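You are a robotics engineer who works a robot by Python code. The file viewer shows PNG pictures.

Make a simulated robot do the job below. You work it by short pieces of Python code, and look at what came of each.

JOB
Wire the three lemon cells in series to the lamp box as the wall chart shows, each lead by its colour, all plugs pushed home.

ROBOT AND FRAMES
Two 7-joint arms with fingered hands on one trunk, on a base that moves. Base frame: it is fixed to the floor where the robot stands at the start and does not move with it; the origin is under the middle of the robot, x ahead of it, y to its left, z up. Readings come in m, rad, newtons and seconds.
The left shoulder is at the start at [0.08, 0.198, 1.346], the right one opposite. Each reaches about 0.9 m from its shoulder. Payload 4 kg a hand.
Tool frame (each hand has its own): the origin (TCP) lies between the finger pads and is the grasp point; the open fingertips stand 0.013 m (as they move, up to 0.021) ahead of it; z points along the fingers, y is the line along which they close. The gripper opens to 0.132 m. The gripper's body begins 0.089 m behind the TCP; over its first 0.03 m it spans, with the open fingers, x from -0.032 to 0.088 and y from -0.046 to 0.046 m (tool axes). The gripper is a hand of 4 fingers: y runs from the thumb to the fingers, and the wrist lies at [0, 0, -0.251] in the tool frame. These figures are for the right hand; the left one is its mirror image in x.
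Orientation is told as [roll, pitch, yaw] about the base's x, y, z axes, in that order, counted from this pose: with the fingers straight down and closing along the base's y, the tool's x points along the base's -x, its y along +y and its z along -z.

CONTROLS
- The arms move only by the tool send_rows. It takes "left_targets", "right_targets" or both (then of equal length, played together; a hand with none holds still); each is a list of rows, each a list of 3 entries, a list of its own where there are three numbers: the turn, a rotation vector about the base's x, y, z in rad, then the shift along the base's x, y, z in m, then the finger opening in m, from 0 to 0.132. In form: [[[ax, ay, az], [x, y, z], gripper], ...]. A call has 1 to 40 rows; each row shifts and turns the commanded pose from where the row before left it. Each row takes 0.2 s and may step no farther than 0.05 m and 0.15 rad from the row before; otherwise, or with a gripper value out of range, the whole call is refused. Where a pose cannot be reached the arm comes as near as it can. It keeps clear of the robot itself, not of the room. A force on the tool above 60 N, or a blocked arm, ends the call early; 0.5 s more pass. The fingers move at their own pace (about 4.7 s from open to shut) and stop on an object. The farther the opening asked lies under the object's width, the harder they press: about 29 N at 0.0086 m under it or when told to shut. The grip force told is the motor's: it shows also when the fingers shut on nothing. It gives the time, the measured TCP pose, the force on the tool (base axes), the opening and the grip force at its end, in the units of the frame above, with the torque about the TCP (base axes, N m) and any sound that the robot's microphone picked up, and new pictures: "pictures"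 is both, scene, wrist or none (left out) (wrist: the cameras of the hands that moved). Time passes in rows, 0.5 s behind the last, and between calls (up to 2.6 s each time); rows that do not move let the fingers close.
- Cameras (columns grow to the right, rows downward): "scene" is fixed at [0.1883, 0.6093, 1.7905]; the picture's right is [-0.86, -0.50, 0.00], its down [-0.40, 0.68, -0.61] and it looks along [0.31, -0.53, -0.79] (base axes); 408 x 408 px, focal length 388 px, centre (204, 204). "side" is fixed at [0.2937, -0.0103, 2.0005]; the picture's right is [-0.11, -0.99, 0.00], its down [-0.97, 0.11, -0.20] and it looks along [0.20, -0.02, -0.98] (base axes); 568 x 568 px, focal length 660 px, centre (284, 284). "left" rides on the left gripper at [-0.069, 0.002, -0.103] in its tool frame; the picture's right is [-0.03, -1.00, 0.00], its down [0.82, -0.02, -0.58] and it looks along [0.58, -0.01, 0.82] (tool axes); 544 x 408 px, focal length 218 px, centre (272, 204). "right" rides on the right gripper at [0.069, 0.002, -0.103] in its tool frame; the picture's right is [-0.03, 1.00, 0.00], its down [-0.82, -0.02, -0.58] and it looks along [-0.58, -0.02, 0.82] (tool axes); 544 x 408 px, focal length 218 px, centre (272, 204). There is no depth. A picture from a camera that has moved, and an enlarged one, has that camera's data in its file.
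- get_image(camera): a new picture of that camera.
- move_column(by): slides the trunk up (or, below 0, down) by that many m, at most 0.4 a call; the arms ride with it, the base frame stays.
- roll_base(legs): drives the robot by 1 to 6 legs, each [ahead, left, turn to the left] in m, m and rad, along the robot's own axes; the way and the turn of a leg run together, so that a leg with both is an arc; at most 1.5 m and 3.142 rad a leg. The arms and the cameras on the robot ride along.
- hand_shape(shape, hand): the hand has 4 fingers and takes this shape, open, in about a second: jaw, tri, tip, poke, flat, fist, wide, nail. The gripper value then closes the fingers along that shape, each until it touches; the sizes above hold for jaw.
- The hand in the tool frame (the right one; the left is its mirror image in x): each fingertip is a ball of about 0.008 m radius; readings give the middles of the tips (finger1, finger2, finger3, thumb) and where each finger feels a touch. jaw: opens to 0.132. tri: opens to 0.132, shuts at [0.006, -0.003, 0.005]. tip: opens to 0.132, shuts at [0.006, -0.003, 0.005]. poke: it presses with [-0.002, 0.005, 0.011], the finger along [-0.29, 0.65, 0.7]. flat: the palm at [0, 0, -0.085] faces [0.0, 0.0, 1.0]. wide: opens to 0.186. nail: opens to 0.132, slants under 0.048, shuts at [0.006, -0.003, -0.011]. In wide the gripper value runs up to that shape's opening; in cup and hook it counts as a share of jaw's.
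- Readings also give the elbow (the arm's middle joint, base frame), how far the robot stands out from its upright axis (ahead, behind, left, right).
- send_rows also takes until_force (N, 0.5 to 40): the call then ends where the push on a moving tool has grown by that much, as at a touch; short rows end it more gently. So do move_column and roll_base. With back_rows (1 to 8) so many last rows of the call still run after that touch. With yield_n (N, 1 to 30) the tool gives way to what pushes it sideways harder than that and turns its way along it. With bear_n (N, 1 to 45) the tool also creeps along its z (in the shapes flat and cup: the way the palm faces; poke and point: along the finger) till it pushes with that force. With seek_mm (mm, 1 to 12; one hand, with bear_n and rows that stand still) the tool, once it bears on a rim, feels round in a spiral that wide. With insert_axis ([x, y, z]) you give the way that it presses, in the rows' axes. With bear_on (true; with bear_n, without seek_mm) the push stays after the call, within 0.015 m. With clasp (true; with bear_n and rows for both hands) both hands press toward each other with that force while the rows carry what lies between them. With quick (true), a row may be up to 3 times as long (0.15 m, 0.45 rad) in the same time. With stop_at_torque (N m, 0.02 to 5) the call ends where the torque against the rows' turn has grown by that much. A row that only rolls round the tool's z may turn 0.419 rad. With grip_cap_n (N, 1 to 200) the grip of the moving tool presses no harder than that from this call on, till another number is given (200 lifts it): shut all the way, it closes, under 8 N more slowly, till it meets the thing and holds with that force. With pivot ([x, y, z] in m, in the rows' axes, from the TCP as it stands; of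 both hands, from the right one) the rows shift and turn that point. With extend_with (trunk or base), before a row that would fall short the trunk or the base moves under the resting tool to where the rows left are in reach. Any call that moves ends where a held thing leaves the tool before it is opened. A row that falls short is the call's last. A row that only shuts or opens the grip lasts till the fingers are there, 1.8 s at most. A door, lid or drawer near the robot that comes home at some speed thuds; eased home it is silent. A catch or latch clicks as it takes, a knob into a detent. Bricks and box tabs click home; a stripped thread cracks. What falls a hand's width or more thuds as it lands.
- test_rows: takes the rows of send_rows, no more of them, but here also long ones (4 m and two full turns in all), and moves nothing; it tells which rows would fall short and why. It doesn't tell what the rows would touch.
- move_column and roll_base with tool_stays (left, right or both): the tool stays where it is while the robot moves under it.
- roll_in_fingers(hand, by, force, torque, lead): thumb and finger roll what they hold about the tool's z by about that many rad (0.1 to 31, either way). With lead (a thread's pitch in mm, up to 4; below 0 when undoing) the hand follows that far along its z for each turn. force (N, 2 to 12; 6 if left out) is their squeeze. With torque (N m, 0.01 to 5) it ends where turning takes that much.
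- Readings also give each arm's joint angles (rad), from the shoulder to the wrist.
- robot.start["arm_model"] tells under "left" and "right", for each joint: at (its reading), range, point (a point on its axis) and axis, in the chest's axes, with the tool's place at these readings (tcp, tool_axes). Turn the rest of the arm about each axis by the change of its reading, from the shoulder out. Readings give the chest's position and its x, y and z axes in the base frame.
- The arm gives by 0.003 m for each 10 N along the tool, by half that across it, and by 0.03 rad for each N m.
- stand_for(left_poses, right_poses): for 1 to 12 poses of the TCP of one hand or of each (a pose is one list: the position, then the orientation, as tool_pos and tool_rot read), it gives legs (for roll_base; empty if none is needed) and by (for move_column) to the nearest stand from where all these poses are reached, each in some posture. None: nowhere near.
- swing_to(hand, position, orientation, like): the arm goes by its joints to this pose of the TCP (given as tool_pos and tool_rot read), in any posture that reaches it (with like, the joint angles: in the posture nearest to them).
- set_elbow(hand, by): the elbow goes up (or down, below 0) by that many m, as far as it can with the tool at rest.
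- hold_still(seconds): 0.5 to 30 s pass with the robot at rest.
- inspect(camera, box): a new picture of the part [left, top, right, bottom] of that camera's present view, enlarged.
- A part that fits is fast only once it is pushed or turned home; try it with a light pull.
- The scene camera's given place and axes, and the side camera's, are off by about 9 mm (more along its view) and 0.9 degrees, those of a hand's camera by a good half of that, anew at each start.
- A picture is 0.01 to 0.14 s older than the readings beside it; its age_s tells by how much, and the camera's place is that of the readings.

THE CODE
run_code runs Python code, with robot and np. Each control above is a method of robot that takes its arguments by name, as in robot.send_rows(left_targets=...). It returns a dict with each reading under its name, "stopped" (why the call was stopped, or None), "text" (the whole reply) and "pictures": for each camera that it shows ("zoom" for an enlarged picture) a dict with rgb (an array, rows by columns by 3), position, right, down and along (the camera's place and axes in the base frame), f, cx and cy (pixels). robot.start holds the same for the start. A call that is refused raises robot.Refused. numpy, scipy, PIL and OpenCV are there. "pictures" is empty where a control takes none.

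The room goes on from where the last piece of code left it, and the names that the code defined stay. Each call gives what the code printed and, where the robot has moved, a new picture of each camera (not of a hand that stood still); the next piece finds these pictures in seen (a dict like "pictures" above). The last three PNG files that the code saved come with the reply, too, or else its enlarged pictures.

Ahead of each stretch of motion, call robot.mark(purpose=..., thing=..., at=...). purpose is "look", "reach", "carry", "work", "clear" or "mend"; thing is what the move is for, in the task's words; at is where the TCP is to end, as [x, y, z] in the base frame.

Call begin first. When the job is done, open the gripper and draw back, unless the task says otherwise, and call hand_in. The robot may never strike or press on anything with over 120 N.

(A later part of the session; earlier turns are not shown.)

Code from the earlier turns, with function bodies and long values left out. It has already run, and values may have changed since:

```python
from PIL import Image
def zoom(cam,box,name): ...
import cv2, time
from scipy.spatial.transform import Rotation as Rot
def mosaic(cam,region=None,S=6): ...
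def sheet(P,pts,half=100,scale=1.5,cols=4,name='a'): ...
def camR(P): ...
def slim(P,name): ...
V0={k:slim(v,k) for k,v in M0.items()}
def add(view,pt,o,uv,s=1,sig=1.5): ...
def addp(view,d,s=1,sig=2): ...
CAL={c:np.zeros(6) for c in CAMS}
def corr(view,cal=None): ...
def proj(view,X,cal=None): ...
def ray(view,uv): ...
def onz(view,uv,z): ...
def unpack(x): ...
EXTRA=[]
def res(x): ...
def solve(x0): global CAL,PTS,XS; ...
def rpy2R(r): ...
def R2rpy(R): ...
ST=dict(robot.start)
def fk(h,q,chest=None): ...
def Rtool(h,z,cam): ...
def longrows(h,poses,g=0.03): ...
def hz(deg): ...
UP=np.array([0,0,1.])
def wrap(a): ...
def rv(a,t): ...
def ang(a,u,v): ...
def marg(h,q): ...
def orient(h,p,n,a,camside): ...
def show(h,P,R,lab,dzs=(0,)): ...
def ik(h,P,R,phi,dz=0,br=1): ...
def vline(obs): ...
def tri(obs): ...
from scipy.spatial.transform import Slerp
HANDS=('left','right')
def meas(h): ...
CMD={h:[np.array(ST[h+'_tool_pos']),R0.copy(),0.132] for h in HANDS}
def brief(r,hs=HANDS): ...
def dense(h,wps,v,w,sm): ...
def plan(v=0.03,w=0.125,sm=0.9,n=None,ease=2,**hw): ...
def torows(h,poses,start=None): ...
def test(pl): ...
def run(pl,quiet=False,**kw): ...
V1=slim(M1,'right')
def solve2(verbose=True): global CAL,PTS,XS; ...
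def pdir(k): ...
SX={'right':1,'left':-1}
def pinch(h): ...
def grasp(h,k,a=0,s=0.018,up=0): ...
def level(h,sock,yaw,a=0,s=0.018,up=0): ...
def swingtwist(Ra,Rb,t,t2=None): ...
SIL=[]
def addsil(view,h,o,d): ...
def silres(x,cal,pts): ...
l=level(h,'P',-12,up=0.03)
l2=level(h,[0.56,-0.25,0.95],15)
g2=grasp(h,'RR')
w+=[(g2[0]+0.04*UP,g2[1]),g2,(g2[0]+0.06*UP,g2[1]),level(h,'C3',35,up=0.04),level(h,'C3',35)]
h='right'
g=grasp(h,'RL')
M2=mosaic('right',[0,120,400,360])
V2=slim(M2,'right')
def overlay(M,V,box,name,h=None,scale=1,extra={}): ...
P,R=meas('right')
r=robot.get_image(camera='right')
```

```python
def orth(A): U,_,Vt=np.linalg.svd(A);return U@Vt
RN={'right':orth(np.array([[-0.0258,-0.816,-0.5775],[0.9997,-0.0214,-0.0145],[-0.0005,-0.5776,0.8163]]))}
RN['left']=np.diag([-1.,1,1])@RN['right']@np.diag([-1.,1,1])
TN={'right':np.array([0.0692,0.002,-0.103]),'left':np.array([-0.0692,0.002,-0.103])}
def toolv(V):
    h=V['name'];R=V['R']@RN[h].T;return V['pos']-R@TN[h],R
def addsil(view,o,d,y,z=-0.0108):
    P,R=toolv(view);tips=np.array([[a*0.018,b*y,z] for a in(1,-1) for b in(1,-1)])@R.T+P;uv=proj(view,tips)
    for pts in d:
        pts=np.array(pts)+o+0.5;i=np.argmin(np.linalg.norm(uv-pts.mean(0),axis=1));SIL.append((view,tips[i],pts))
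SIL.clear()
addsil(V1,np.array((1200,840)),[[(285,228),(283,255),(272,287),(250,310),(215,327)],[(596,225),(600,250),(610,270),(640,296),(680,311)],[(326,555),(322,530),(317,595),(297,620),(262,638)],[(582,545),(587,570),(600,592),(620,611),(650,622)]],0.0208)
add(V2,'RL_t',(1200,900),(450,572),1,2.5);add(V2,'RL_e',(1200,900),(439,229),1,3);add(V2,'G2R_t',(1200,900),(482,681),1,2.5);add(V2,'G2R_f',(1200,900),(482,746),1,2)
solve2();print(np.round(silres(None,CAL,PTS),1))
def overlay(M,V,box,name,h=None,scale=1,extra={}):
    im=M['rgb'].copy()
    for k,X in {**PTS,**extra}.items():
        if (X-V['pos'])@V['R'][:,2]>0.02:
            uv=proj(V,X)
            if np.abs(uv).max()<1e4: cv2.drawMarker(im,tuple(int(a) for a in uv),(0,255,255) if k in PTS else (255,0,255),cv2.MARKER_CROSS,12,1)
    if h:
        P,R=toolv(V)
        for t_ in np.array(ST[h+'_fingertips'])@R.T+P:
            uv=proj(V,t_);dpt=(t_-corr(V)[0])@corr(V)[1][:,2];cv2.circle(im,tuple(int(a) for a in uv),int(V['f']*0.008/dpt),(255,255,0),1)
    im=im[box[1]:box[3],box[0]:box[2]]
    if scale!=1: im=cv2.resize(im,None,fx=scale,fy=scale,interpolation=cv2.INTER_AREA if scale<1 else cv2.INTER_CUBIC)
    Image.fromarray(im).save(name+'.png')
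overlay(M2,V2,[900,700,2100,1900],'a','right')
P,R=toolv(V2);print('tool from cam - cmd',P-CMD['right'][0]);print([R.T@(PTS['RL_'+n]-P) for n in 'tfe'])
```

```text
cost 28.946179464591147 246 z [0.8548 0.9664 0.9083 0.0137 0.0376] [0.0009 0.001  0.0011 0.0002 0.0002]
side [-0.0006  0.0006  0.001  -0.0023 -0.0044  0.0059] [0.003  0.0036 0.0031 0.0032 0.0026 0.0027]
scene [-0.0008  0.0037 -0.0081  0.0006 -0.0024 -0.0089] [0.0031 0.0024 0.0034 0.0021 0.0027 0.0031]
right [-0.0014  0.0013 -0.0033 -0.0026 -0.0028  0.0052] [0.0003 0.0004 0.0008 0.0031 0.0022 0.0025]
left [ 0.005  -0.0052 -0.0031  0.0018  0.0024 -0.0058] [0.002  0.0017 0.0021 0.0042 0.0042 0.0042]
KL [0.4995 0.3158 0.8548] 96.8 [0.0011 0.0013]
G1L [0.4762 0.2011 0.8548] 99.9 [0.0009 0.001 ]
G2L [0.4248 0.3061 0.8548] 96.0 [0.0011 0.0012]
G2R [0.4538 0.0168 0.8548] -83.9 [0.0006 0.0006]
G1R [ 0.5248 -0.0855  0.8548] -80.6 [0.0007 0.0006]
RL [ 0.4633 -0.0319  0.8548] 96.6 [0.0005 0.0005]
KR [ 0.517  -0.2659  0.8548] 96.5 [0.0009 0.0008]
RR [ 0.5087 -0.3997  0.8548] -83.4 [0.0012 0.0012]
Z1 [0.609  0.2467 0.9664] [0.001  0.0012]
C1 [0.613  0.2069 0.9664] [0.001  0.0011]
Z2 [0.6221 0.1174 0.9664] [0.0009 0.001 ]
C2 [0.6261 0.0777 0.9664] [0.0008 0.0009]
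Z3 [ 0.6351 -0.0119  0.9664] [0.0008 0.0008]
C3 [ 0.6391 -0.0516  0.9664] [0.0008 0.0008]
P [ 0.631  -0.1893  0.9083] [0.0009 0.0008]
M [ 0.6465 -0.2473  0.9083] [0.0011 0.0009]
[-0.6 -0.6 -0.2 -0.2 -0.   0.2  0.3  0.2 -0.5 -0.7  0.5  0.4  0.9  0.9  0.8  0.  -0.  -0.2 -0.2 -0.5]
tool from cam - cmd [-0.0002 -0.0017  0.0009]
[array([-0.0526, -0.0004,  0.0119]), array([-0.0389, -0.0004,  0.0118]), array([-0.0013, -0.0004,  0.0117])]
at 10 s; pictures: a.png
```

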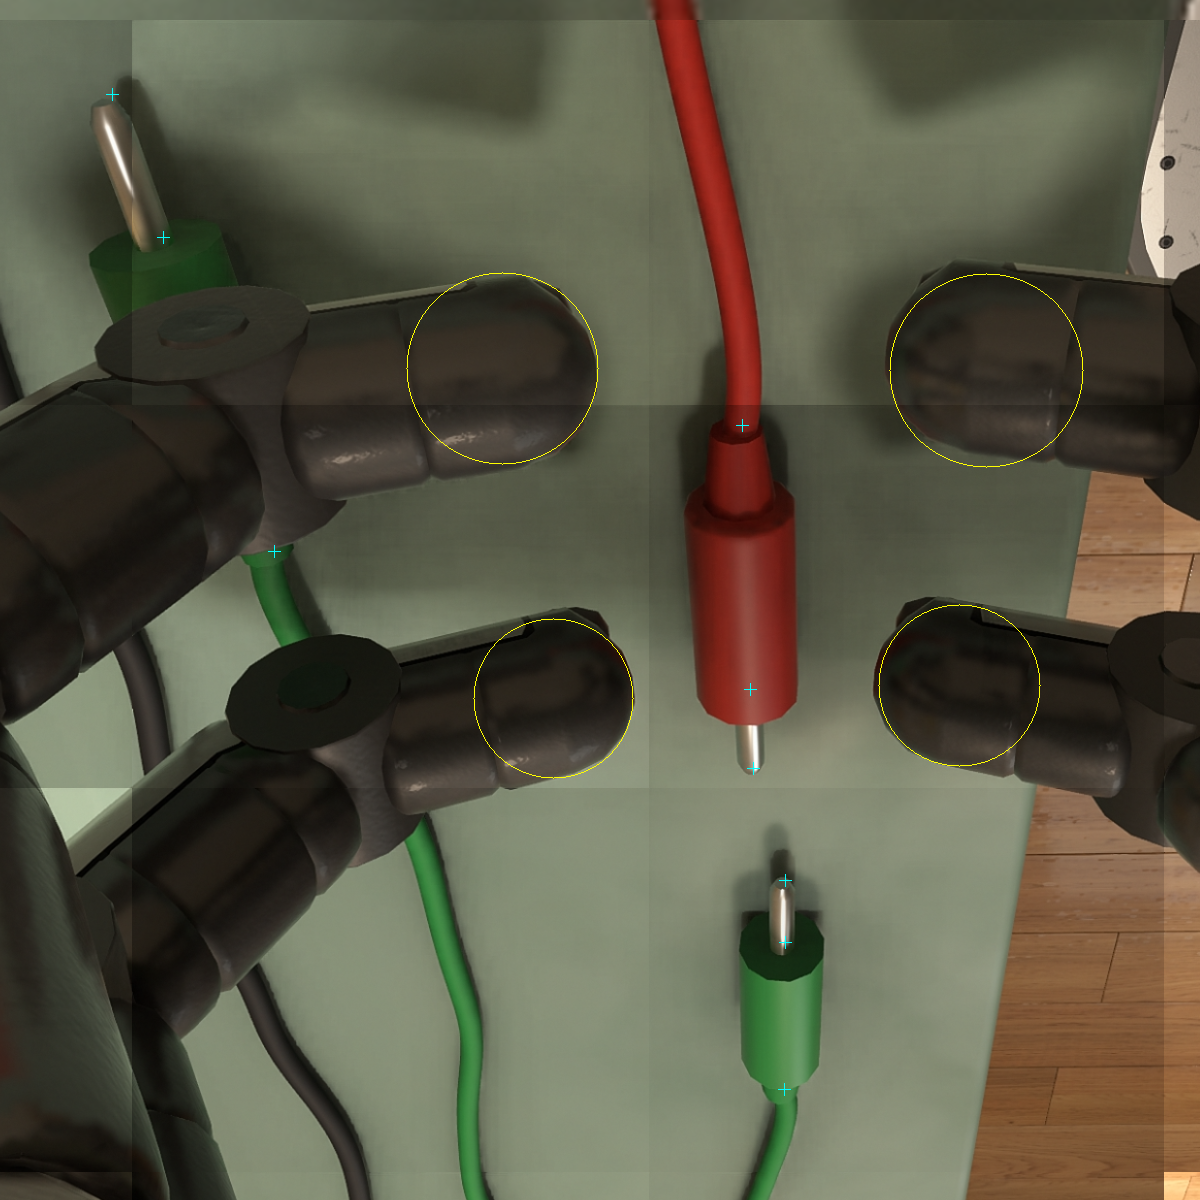

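```python
h='right';g=grasp(h,'RL',s=0.0185)
dP=g[0]-toolv(V2)[0];print(dP)
r=run(plan(v=0.008,ease=1,right=[(CMD[h][0]+dP,g[1],0.023)]))
def still(hs,n,g=None):
    return {h:[(CMD[h][0],CMD[h][1],CMD[h][2] if g is None else g)]*n for h in hs}
if not r['stopped']:
    keep=CMD[h][0].copy()
    pl_={h:still([h],2)[h]+still([h],3,0.005)[h]}
    r=run(pl_,bear_n=3,grip_cap_n=14)
def handzoom(h,name='a',box=None,circ=True,extra={}):
    box=box or ([216,170,336,290] if h=='right' else [208,170,328,290])
    M=mosaic(h,box);V=slim(M,h);overlay(M,V,[6*b for b in box],name,h if circ else None,1,extra);return M,V
M,V=handzoom('right',box=[216,150,336,290]);print(toolv(V)[0]-keep)
```

```text
[ 0.0001  0.0024 -0.0205]
t 10.8 stopped: None trunk [-0.755, 0.085]
  right pos [0.4652, -0.068, 0.8475] rot [0.001, -0.003, 1.685] F [-0.1, -1.7, 4.3] T [0.02, 0.04, -0.03] open 0.0245 gF 0.1
    q [-0.323, -0.333, 1.21, 0.773, 2.473, 2.019, -0.463] tips [[0.0176, 0.0199, -0.0119], [-0.0185, 0.0204, -0.0104], [-0.0187, -0.0198, -0.0106], [0.0182, -0.02, -0.0103]]
    meas-cmd [-0.0025 -0.0016  0.0024] [ 0.0029  0.0013 -0.0009]
  >> right_touch: [[0.0191, 0.0161, -0.003], [-0.017, 0.0152, -0.0032], [-0.0172, -0.0159, -0.0026], -]
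  >> right joints allow a turn about the tool's z of: [3.665, -2.618]
t 13.7 stopped: None trunk [-0.755, 0.085]
  right pos [0.4655, -0.0675, 0.8474] rot [-0.004, -0.007, 1.685] F [-0.4, -1.3, 4.1] T [0.11, 0.04, 0.01] open 0.0052 gF 0.0
    q [-0.323, -0.333, 1.208, 0.775, 2.477, 2.018, -0.463] tips [[0.0184, 0.0076, -0.0127], [-0.018, 0.012, -0.0109], [-0.0177, -0.0126, -0.0119], [0.0188, -0.0103, -0.011]]
    meas-cmd [-0.0022 -0.0011  0.0023] [ 0.0074 -0.0032 -0.0009]
  >> left_mean force: [-0.06, -0.05, -0.13]
  >> right_mean force: [-0.29, -0.34, 3.53]
  >> right_touch: [-, [-0.0194, 0.0076, -0.0079], [-0.0182, -0.0066, -0.0089], -]
  >> right joints allow a turn about the tool's z of: [3.665, -2.618]
[-0.0005  0.0004  0.0019]
at 14 s; pictures: scene, right, side, a.png
```

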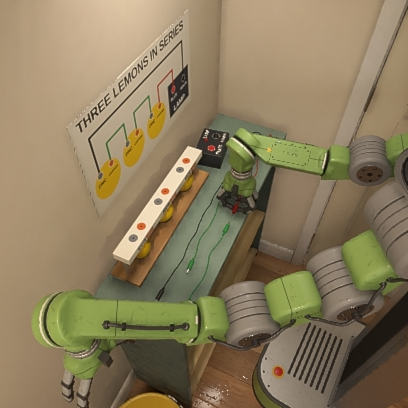

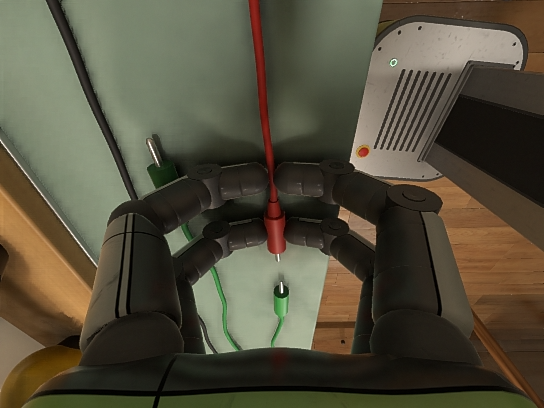

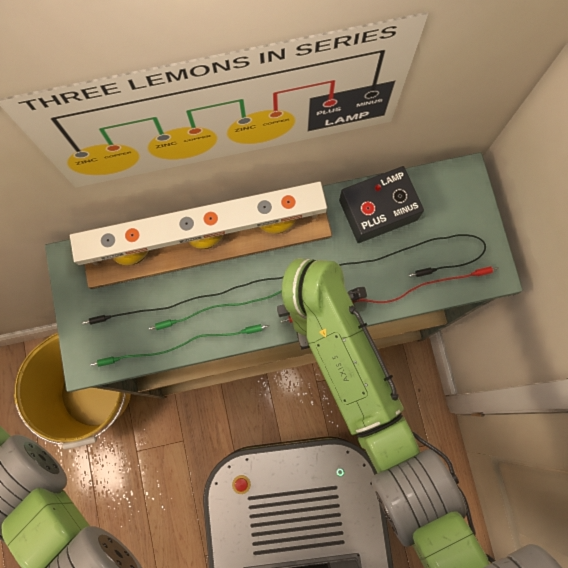

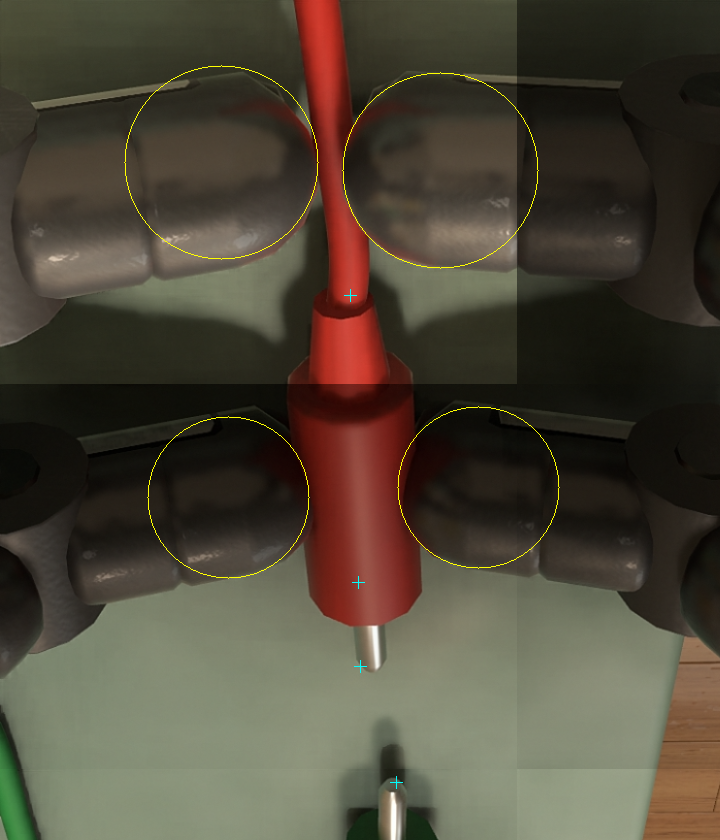

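```python
robot.mark(purpose='carry',thing='red lead plug to the PLUS socket',at=level(h,'P',-12)[0].tolist())
CMD[h][0]=toolv(V)[0]
r=run(plan(v=0.008,ease=1,right=[(CMD[h][0]+0.03*UP,None)]))
M,V=handzoom('right',box=[216,150,336,290])
p=zoom('scene',[210,175,270,235],'b')
```

```text
t 14.2 stopped: stopped in row 1 (right hand): the held thing left the tool; the commanded pose is now the measured one trunk [-0.759, 0.081]
  right pos [0.4646, -0.0663, 0.8488] rot [-0.001, -0.006, 1.686] F [0.6, 0.0, 0.3] T [-0.01, 0.0, 0.0] open 0.0057 gF 0.1
    q [-0.323, -0.339, 1.215, 0.777, 2.471, 2.026, -0.466] tips [[0.0181, 0.0094, -0.0106], [-0.0175, 0.0131, -0.0095], [-0.0178, -0.0123, -0.0102], [0.0188, -0.0103, -0.011]]
    meas-cmd [-0.0026 -0.0002 -0.0282] [ 0.0061 -0.0003  0.0001]
  >> right_touch: [-, [-0.0196, 0.0064, -0.0081], [-0.0179, -0.0064, -0.0086], -]
  >> right joints allow a turn about the tool's z of: [3.665, -2.618]
  >> stopped in row 1 (right hand): the held thing left the tool; the commanded pose is now the measured one
at 14 s; pictures: scene, side, a.png, b.png
```

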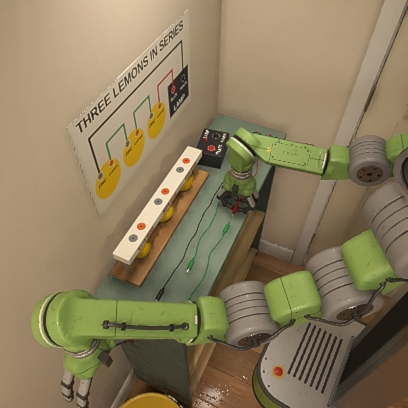

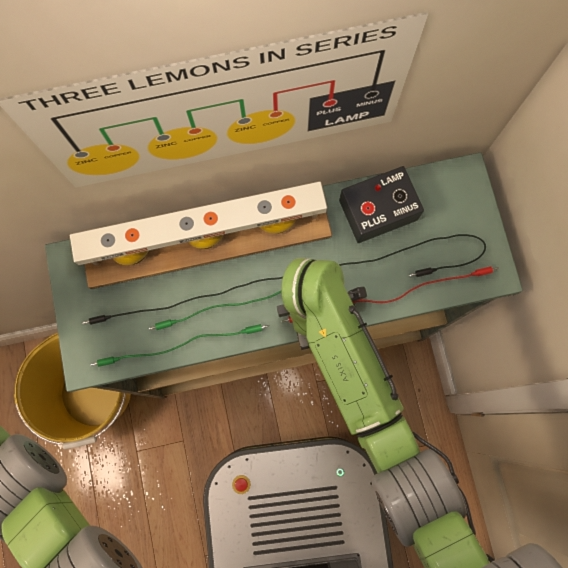

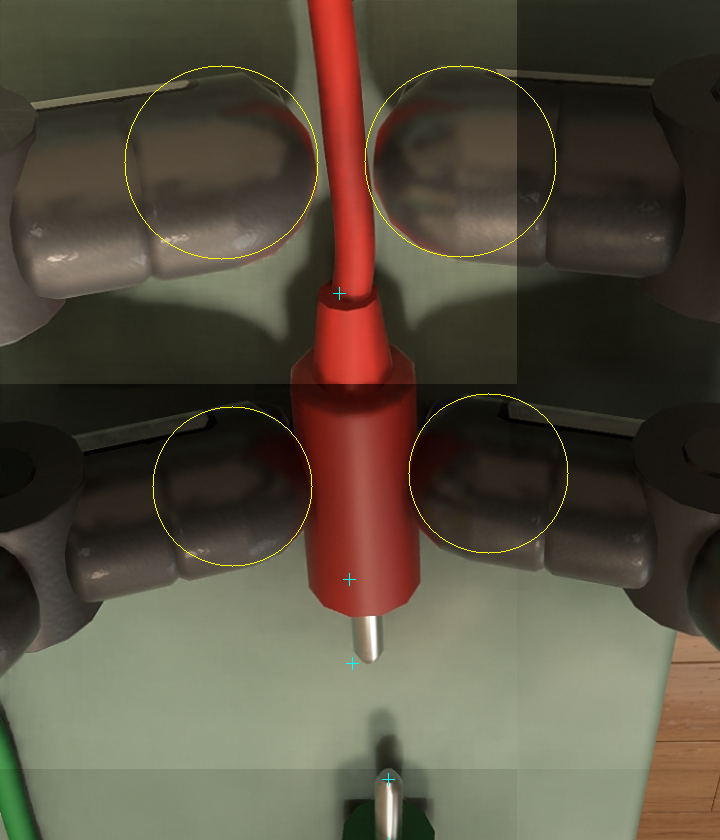

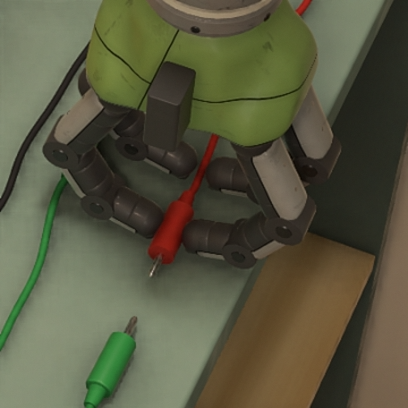

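```python
robot.mark(purpose='reach',thing='red lead, left plug',at=g[0].tolist())
r=run({h:still([h],1)[h]+still([h],3,0.0)[h]},bear_n=3,grip_cap_n=14)
M,V=handzoom('right',box=[216,150,336,290])
p=zoom('scene',[210,175,270,235],'b')
```

```text
t 15.7 stopped: None trunk [-0.759, 0.081]
  right pos [0.4644, -0.066, 0.8473] rot [-0.003, -0.005, 1.686] F [1.1, -0.9, 0.8] T [-0.01, 0.0, 0.04] open 0.0002 gF 14.4
    q [-0.325, -0.335, 1.21, 0.777, 2.471, 2.021, -0.463] tips [[0.0181, 0.0056, -0.0107], [-0.0189, 0.0104, -0.0108], [-0.0176, -0.0107, -0.0103], [0.0178, -0.0059, -0.0109]]
    meas-cmd [-0.0002  0.0003 -0.0015] [ 0.0053 -0.0024  0.0001]
  >> left_mean force: [-0.08, 0.0, 0.07]
  >> right_mean force: [0.15, 0.28, 2.05]
  >> right_touch: [-, [-0.0193, 0.006, -0.0105], [-0.0175, -0.007, -0.0101], [0.018, -0.0064, -0.0033]]
  >> right joints allow a turn about the tool's z of: [3.665, -2.618]
at 16 s; pictures: scene, right, side, a.png, b.png
```

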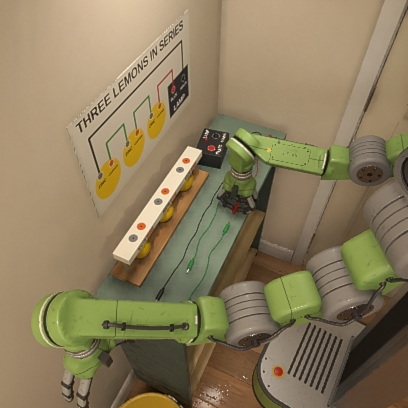

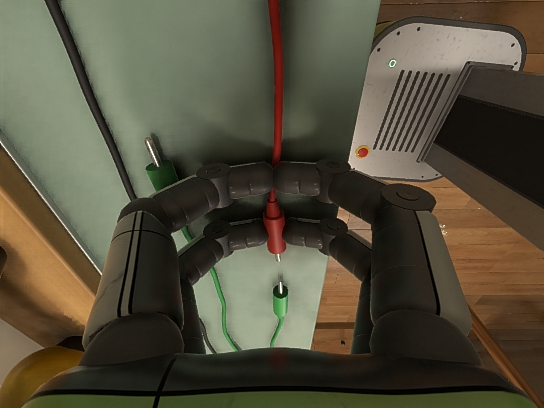

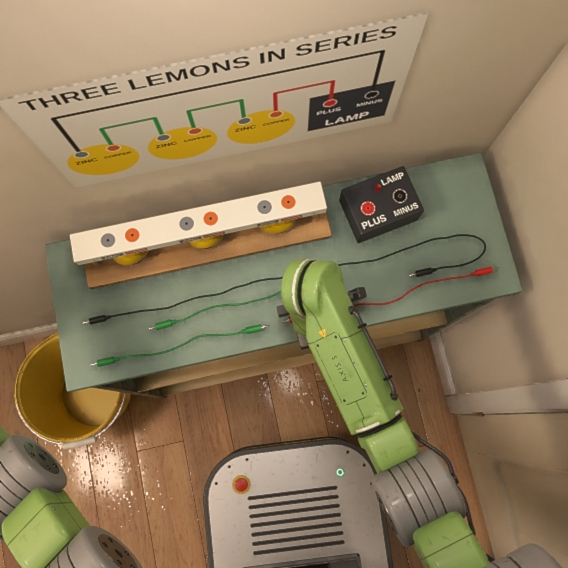

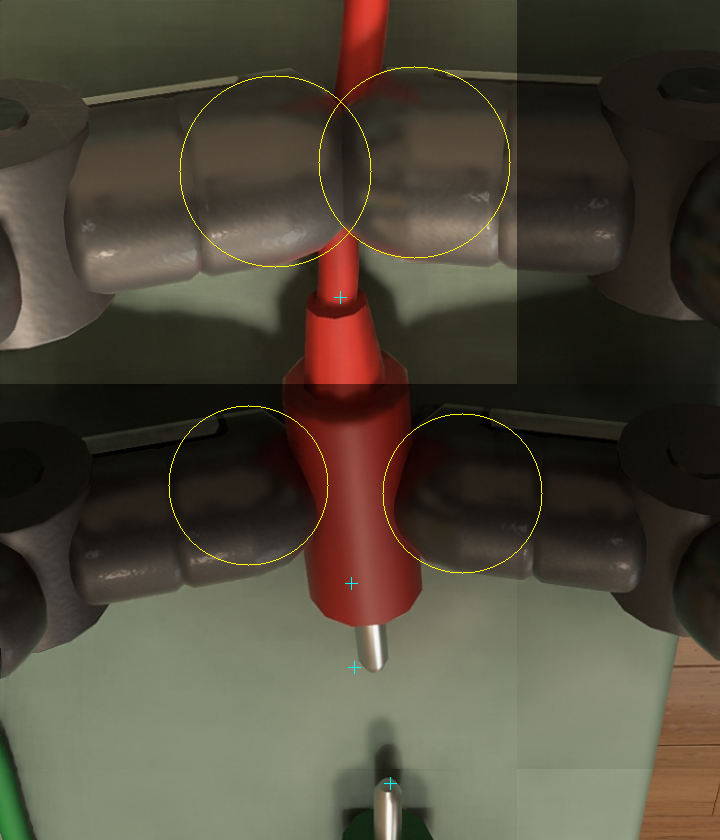

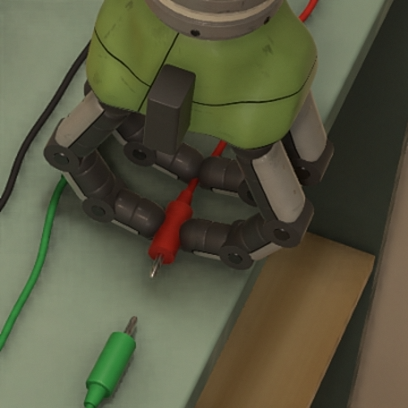

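```python
robot.mark(purpose='carry',thing='red lead plug to the PLUS socket',at=level(h,'P',-12)[0].tolist())
CMD[h][0]=toolv(V)[0];CMD[h][1]=toolv(V)[1]
r=run(plan(v=0.008,ease=1,right=[(CMD[h][0]+0.03*UP,None)]))
M,V=handzoom('right',box=[216,150,336,290])
p=zoom('scene',[210,175,270,235],'b')
```

```text
t 17.0 stopped: None trunk [-0.759, 0.081]
  right pos [0.4651, -0.0674, 0.8763] rot [-0.001, -0.005, 1.686] F [0.6, -0.3, -0.5] T [-0.04, -0.03, 0.02] open 0.0001 gF 13.9
    q [-0.323, -0.365, 1.292, 0.787, 2.419, 2.115, -0.517] tips [[0.0181, 0.0056, -0.0107], [-0.0189, 0.0104, -0.0108], [-0.0176, -0.0107, -0.0103], [0.0178, -0.0059, -0.0109]]
    meas-cmd [-0.0013 -0.0008 -0.001 ] [ 0.0009  0.0012 -0.0002]
  >> right_touch: [-, [-0.019, 0.0062, -0.0107], [-0.0184, -0.0059, -0.0092], -]
  >> right joints allow a turn about the tool's z of: [3.84, -2.618]
at 17 s; pictures: scene, right, side, a.png, b.png
```

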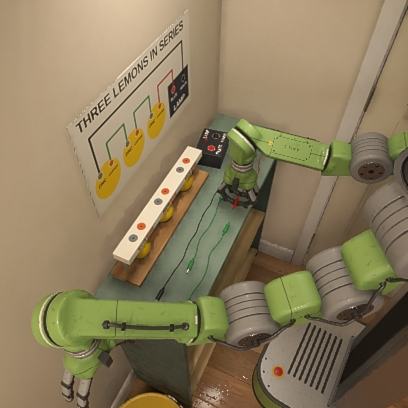

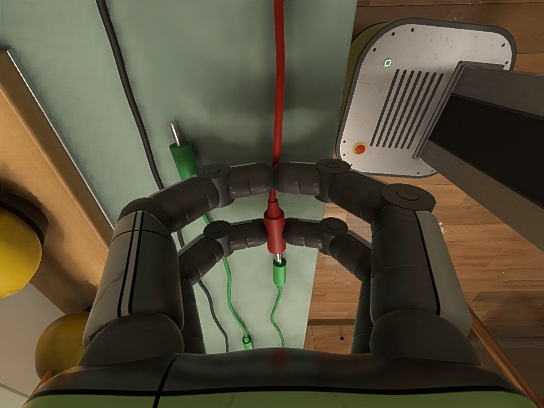

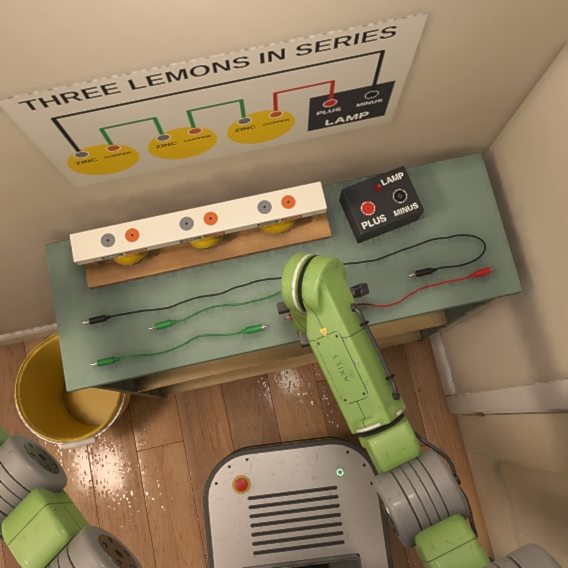

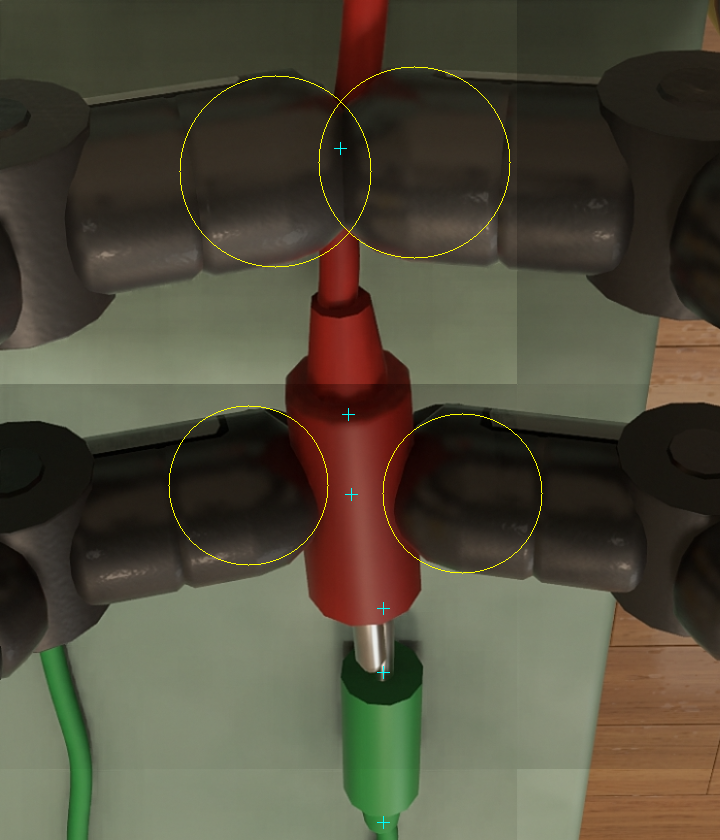

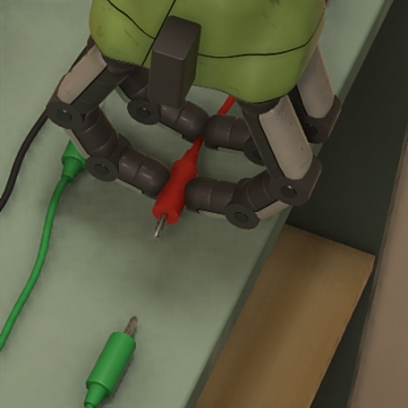

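```python
def intool(V,uv,axis,val):
    P,R=toolv(V);p,dv=ray(V,uv);p=R.T@(p-P);dv=R.T@dv;return p+dv*(val-p[axis])/dv[axis]
for uv in[(213,171),(333,165),(138,207),(410,196)]: print('shut',intool(V,6*np.array(uv),0,0.028))
for uv in[(184,173),(362,167),(443,203)]: print('0.024',intool(V,6*np.array(uv),0,0.028))
S_=lambda u,v,z: onz(V0['side'],(240+2*u,840+2*v),z)
ZR,ZB,ZT=XS[25],XS[26],XS[24]-0.006
railc=np.array([S_(90,284,ZR),S_(104,366,ZR),S_(860,204,ZR),S_(842,125,ZR)]);boxc=np.array([S_(905,150,ZB),S_(964,284,ZB),S_(1152,213,ZB),S_(1092,78,ZB)]);print(railc,boxc)
def mkbox(c,z0,z1):
    c=np.array(c)[:,:2];m=c.mean(0);u=c[2]-c[1]+c[3]-c[0];a=np.linalg.norm(u)/4;u/=np.linalg.norm(u);v=np.array([-u[1],u[0]]);b=abs((c[0]-c[1]+c[3]-c[2])@v)/4
    return np.r_[m,(z0+z1)/2],np.array([[*u,0],[*v,0],[0,0,1]]),np.array([a,b,(z1-z0)/2])
NR=hz(5.8);TR=hz(95.8)
b0=S_(148,442,0.868);b1=S_(874,286,0.868)
OBST={'rail':mkbox(railc,ZT,ZR),'box':mkbox(boxc,ZT,ZB),'board':mkbox([b0+0.09*NR,b0,b1,b1+0.09*NR],ZT,0.868),
'table':mkbox([S_(16,313,ZT),S_(82,751,ZT),S_(1446,452,ZT),S_(1326,38,ZT)],0,ZT)}
w0=np.array([0.676,0.275,0]);OBST['wall']=mkbox([w0+TR+NR,w0+TR,w0-TR,w0-TR+NR],0,3)
w1=np.array([0.475,-0.465,0]);OBST['rwall']=mkbox([w1+NR,w1-NR,w1-NR-TR,w1+NR-TR],0,3)
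PLUGGED=[]
def spheres(h,P,R,g,shape='nail'):
    s=[];o=max(g,0.006)/2
    chain=np.array([[0.008+o,-0.011],[0.027+o,-0.024],[0.049+o*0.9,-0.046],[0.036,-0.09]]);rad=[0.0085,0.011,0.0125,0.0125]
    for x in(0.018,-0.018):
        for sg in(1,-1):
            for i in range(3):
                for t in(0,0.33,0.66):
                    c=chain[i]*(1-t)+chain[i+1]*t;s.append([x,sg*c[0],c[1],rad[i]*(1-t)+rad[i+1]*t])
    for y in(-0.015,0.015): s.append([0,y,-0.115,0.036])
    s+=[[0,0,-0.15,0.038],[0,0,-0.19,0.04],[0,0,-0.22,0.045],[0,0,-0.251,0.058],[0.075,0,-0.111,0.02],[0.05,0,-0.125,0.015],[-0.04,0,-0.135,0.018]]
    s=np.array(s);s[:,0]*=SX[h];return s[:,:3]@R.T+P,s[:,3]
def sdbox(X,B):
    q=np.abs((X-B[0])@B[1].T)-B[2];return np.linalg.norm(np.maximum(q,0),axis=1)+np.minimum(q.max(1),0)
def clear(pl,hold={},skip=()):
    out={};N=len(next(iter(pl.values())))
    for i in range(N):
        S={}
        for h in HANDS:
            P,R,g=pl[h][i] if h in pl else CMD[h]
            X,rd=spheres(h,P,R,g)
            if h in hold:
                X=np.vstack([X,np.array([[-0.049*SX[h]*hold[h],0,-0.009],[-0.031*SX[h]*hold[h],0,-0.009]])@R.T+P]);rd=np.r_[rd,0.002,0.006]
            S[h]=(X,rd)
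            if h not in pl: continue
            ds={k:(sdbox(X,B)-rd).min() for k,B in OBST.items()}
            for k in PLUGGED:
                if k in skip: continue
                c=PTS[k];dz=X[:,2]-np.clip(X[:,2],c[2],c[2]+0.032);ds[k]=(np.sqrt(((X[:,:2]-c[:2])**2).sum(1)+dz**2)-rd-0.006).min()
            for k,d_ in ds.items():
                if d_<out.get((h,k),(9,))[0]: out[(h,k)]=(round(float(d_),4),i)
        d_=(np.linalg.norm(S['left'][0][:,None]-S['right'][0][None],axis=2)-S['left'][1][:,None]-S['right'][1][None]).min()
        if d_<out.get('hands',(9,))[0]: out['hands']=(round(float(d_),4),i)
    print('clearance of',N,{k:v for k,v in out.items() if v[0]<0.05})
def slerp(A,B,t): return Slerp([0,1],Rot.from_matrix([A,B]))(t).as_matrix()
l=level(h,'P',-8,s=0.0185,up=0.0137+0.008)
P0,Rs=CMD[h][:2]
pl_=plan(right=[(P0*0.6+l[0]*0.4+0.025*UP,slerp(Rs,l[1],0.5)),(l[0]+0.02*UP-0.01*l[1][:,2],l[1]),(l[0],l[1],None,0.012)])
clear(pl_,{h:1});clear({h:[(*level(h,'P',-8,s=0.0185),0.026)]});r=test(pl_)
```

```text
shut [ 0.028  -0.0261 -0.0216]
shut [ 0.028   0.026  -0.0192]
shut [ 0.028  -0.046  -0.0469]
shut [ 0.028   0.0461 -0.0447]
0.024 [ 0.028  -0.0383 -0.0227]
0.024 [ 0.028   0.0376 -0.0219]
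0.024 [ 0.028   0.0543 -0.0492]
[[ 0.6258  0.3075  0.9664]
 [ 0.5792  0.3023  0.9664]
 [ 0.6215 -0.1125  0.9664]
 [ 0.6677 -0.1086  0.9664]] [[ 0.6693 -0.1484  0.9083]
 [ 0.5856 -0.1711  0.9083]
 [ 0.6148 -0.2842  0.9083]
 [ 0.7002 -0.2625  0.9083]]
clearance of 20 {('right', 'rail'): (0.0159, 19), ('right', 'box'): (0.0072, 19), ('right', 'table'): (0.0328, 0)}
clearance of 1 {('right', 'rail'): (0.0094, 0), ('right', 'box'): (0.007, 0), ('right', 'board'): (0.0463, 0), ('right', 'table'): (0.038, 0)}
20 rows: every row is in reach
right fingertips at the last pose, as now bent (base frame): [[0.627, -0.195, 0.983], [0.626, -0.2, 0.947], [0.629, -0.178, 0.947], [0.628, -0.183, 0.983]]
at 17 s; pictures: scene, side
```

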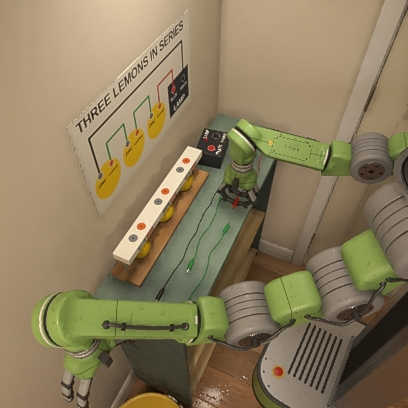

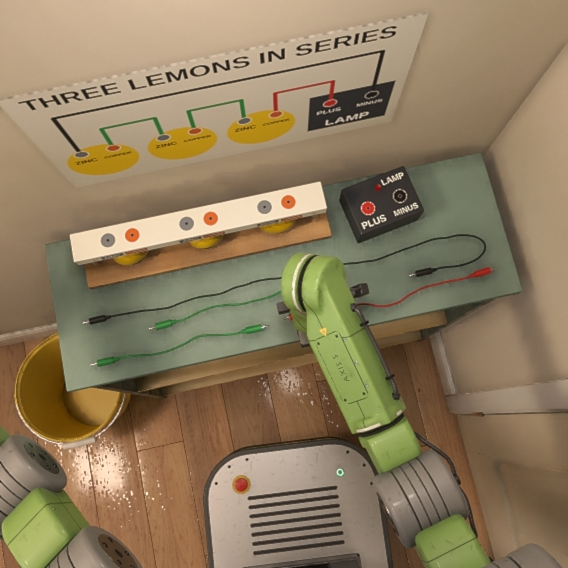

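```python
l=level(h,'P',-6,s=0.0185,up=0.0137+0.007)
pl_=plan(right=[(P0*0.6+l[0]*0.4+0.025*UP,slerp(Rs,l[1],0.5)),(l[0]+0.02*UP-0.01*l[1][:,2],l[1]),(l[0],l[1],None,0.012)])
r=run(pl_)
M,V=handzoom('right',box=[216,150,336,310],circ=False)
def fixzoom(cam,X,name,half=30,scale=2,extra={},marks=True):
    u,v=(proj(V0[cam],X)/6).astype(int);box=[int(u-half),int(v-half),int(u+half),int(v+half)]
    M=mosaic(cam,box);overlay(M,V0[cam],[6*b for b in box],name,None,scale,extra);print(cam,'origin',6*box[0],6*box[1],'scale',scale);return np.array([6*box[0],6*box[1]])
o_sc=fixzoom('scene',PTS['P']+0.03*UP,'b',20,3);o_si=fixzoom('side',PTS['P']+0.03*UP,'c',30,2)
```

```text
t 21.5 stopped: None trunk [-0.759, 0.081]
  right pos [0.6371, -0.1908, 0.9631] rot [0.761, 1.567, -2.488] F [0.7, 0.0, 0.4] T [-0.01, 0.01, -0.01] open 0.0 gF 13.9
    q [-0.106, -0.298, 0.421, 1.367, 1.152, 0.264, 0.291] tips [[0.0181, 0.0056, -0.0107], [-0.0189, 0.0104, -0.0108], [-0.0176, -0.0107, -0.0103], [0.0189, -0.0067, -0.0108]]
    meas-cmd [-0.0027 -0.0005 -0.0024] [-0.0023  0.003  -0.0027]
  >> right_touch: [-, [-0.0192, 0.0058, -0.0098], [-0.0182, -0.006, -0.0095], -]
  >> right joints allow a turn about the tool's z of: [2.793, -4.014]
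scene origin 1146 726 scale 3
side origin 2040 1032 scale 2
at 22 s; pictures: scene, right, side, a.png, b.png, c.png
```

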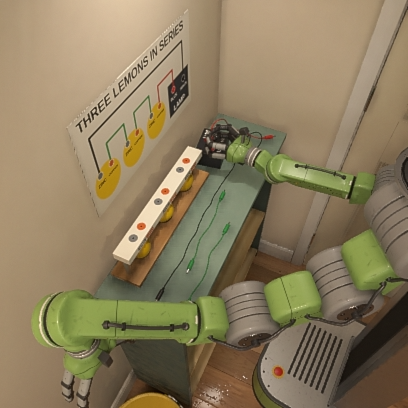

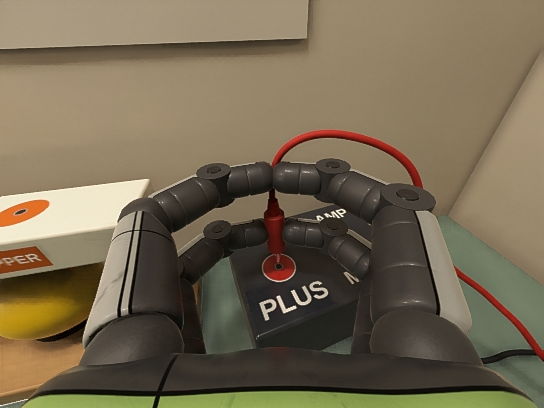

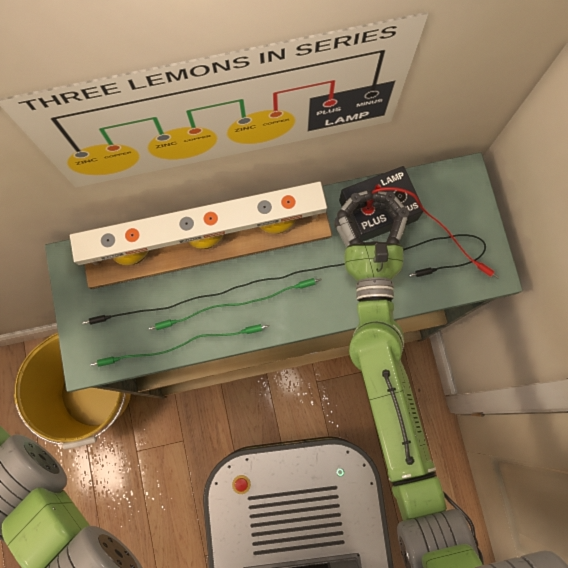

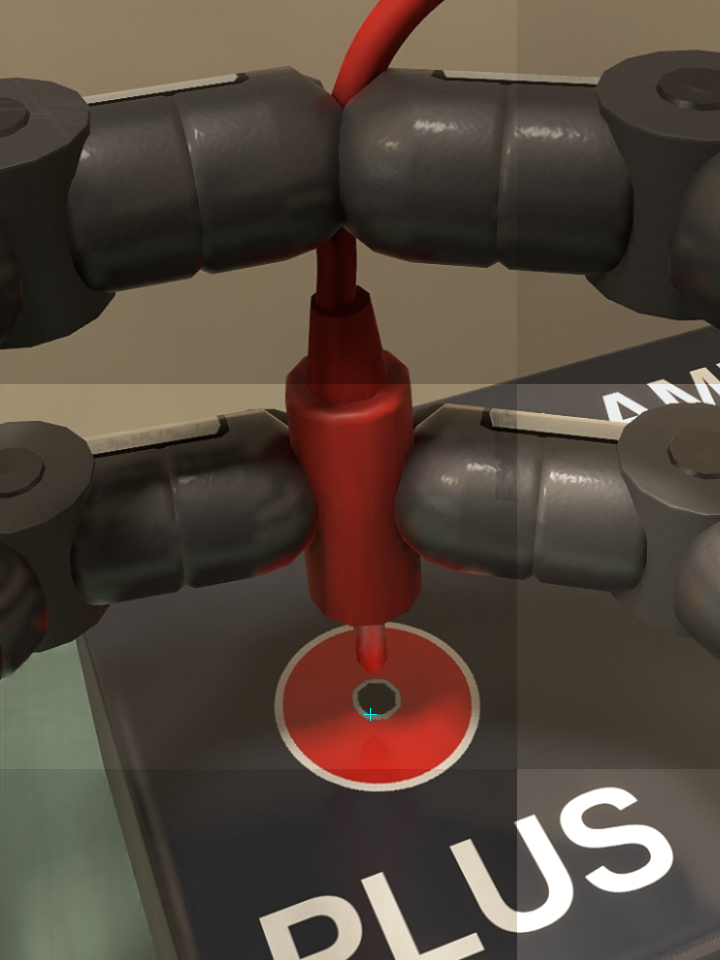

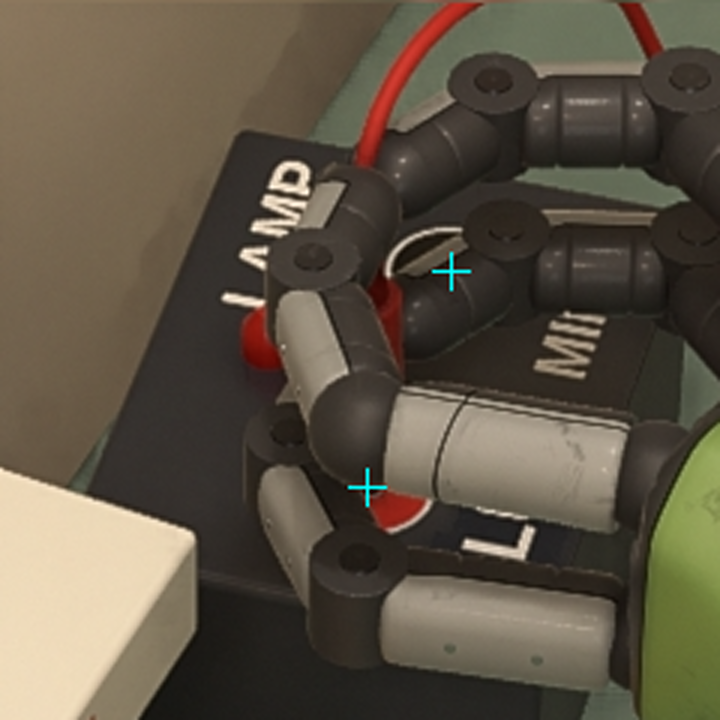

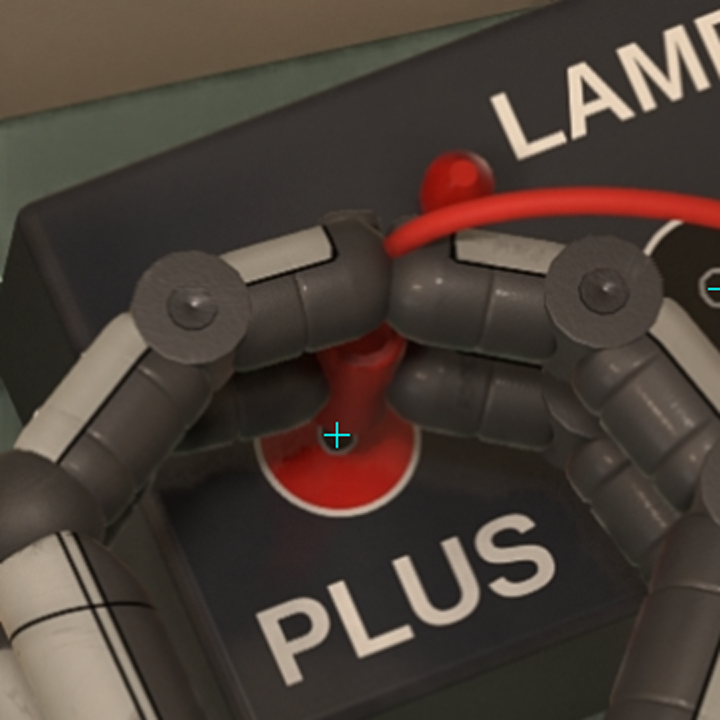

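```python
def hole(M,uv,half=45,show=None):
    u,v=int(uv[0]),int(uv[1]);im=M['rgb'][v-half:v+half,u-half:u+half].astype(float).max(2)
    im=cv2.GaussianBlur(im,(0,0),1);c=im[half,half];th=c+0.4*(np.percentile(im,70)-c)
    n,lab,st,cen=cv2.connectedComponentsWithStats((im<th).astype(np.uint8));k=lab[half,half]
    print('hole',st[k],cen[k]+[u-half,v-half]);return cen[k]+[u-half,v-half]
V3=V;uvP=hole(M,(1296+377,900+699))
Mx=mosaic('right',[0,190,60,240]);uvC=hole(Mx,(21*6,212*6),60)
add(V3,'P',(0,0),uvP,1,1.5);add(V3,'C3',(0,0),uvC,1,2.5)
overlay(Mx,V3,[0,1140,360,1440],'a')
solve2()
def aim(V,tip_uv,e_uv,sock,sock_uv=None,zt=-0.0078):
    P,R=toolv(V);t=intool(V,np.array(tip_uv)+0.5,2,zt);e=intool(V,np.array(e_uv)+0.5,2,zt)
    S=onz(V,np.array(sock_uv)+0.5,PTS[sock][2]) if sock_uv is not None else PTS[sock]
    ax=R@(t-e)/np.linalg.norm(t-e);d=S-(P+R@t)
    print('tip',t,'end',e,'len',np.linalg.norm(t-e).round(4),'axis',ax,'socket seen',S,'model',PTS[sock],'tip->socket',d)
    return t,ax,d
t_,ax_,d_=aim(V3,(1296+371,900+669),(1296+341,900+298),'P',uvP)
print(toolv(V3)[0]-CMD[h][0])
```

```text
hole [  25   28   40   33 1029] [1672.2935 1598.2352]
hole [  23   44   70   32 1180] [ 123.7458 1271.6305]
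cost 30.29747272698758 256 z [0.8552 0.967  0.909  0.0137 0.0377] [0.0007 0.0007 0.0008 0.0002 0.0002]
side [-0.0006  0.0011 -0.0018 -0.0014 -0.0042  0.006 ] [0.003  0.0034 0.0024 0.003  0.0026 0.0021]
scene [-0.0009  0.0039 -0.0105  0.0013 -0.0026 -0.0086] [0.0028 0.0023 0.0029 0.002  0.0024 0.0026]
right [-0.0013  0.0012 -0.004  -0.0042 -0.0036  0.0056] [0.0003 0.0004 0.0007 0.0025 0.0019 0.002 ]
left [ 0.0044 -0.0053 -0.0039  0.0018  0.0024 -0.0059] [0.0019 0.0017 0.002  0.0042 0.0042 0.0041]
KL [0.4999 0.3162 0.8552] 96.8 [0.001  0.0011]
G1L [0.4766 0.2013 0.8552] 99.8 [0.0008 0.0009]
G2L [0.4251 0.3065 0.8552] 96.0 [0.001  0.0011]
G2R [0.4541 0.0167 0.8552] -83.9 [0.0005 0.0005]
G1R [ 0.5252 -0.0858  0.8552] -80.6 [0.0006 0.0004]
RL [ 0.4636 -0.0321  0.8552] 96.6 [0.0005 0.0004]
KR [ 0.5174 -0.2667  0.8552] 96.5 [0.0007 0.0006]
RR [ 0.5091 -0.4008  0.8552] -83.4 [0.0009 0.0009]
Z1 [0.6096 0.2471 0.967 ] [0.0008 0.001 ]
C1 [0.6136 0.2072 0.967 ] [0.0008 0.0009]
Z2 [0.6227 0.1175 0.967 ] [0.0007 0.0008]
C2 [0.6267 0.0777 0.967 ] [0.0007 0.0007]
Z3 [ 0.6358 -0.0121  0.967 ] [0.0007 0.0006]
C3 [ 0.6398 -0.0519  0.967 ] [0.0007 0.0006]
P [ 0.6316 -0.19    0.909 ] [0.0008 0.0005]
M [ 0.6471 -0.248   0.909 ] [0.0009 0.0006]
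tip [-0.0489  0.001  -0.0078] end [ 0.0027 -0.0009 -0.0078] len 0.0517 axis [-0.0086 -0.0401 -0.9992] socket seen [ 0.6322 -0.1902  0.909 ] model [ 0.6316 -0.19    0.909 ] tip->socket [ 0.0008 -0.0006 -0.0063]
[-0.0003  0.001  -0.0014]
at 22 s; pictures: a.png
```

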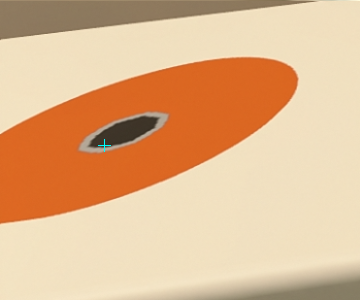

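```python
def align(h,t,ax,d,depth):
    P,R,g=CMD[h];c=np.cross(ax,-UP);Rn=Rot.from_rotvec(c).as_matrix()@R
    S=P+R@t+d
    return S-Rn@t,Rn
Ph,Rh=align(h,t_,ax_,d_,0)
robot.mark(purpose='work',thing='red lead plug into the PLUS socket',at=(Ph-0.014*UP).tolist())
r=run(plan(v=0.002,ease=0,sm=0.3,right=[(Ph+0.003*UP,Rh),(Ph-0.003*UP,Rh)]),until_force=4)
M,V=handzoom('right',box=[236,180,316,300],circ=False);print(toolv(V)[0]+toolv(V)[1]@t_-PTS['P'])
```

```text
t 23.3 stopped: None trunk [-0.759, 0.081]
  right pos [0.6381, -0.1925, 0.955] rot [-1.606, 1.535, 1.426] F [0.7, 0.4, 1.2] T [-0.01, 0.0, 0.01] open 0.0 gF 14.1
    q [-0.099, -0.236, 0.307, 1.398, 1.045, 0.267, 0.44] tips [[0.0181, 0.0056, -0.0107], [-0.0189, 0.0104, -0.0108], [-0.0176, -0.0107, -0.0103], [0.0199, -0.0059, -0.0096]]
    meas-cmd [-0.002   0.0004 -0.0013] [-0.0046  0.0036 -0.0048]
  >> right_touch: [-, [-0.0195, 0.0054, -0.0096], [-0.0185, -0.006, -0.0097], -]
  >> right joints allow a turn about the tool's z of: [2.618, -4.014]
[ 0.0008  0.0008 -0.0036]
at 24 s; pictures: scene, right, side, a.png
```

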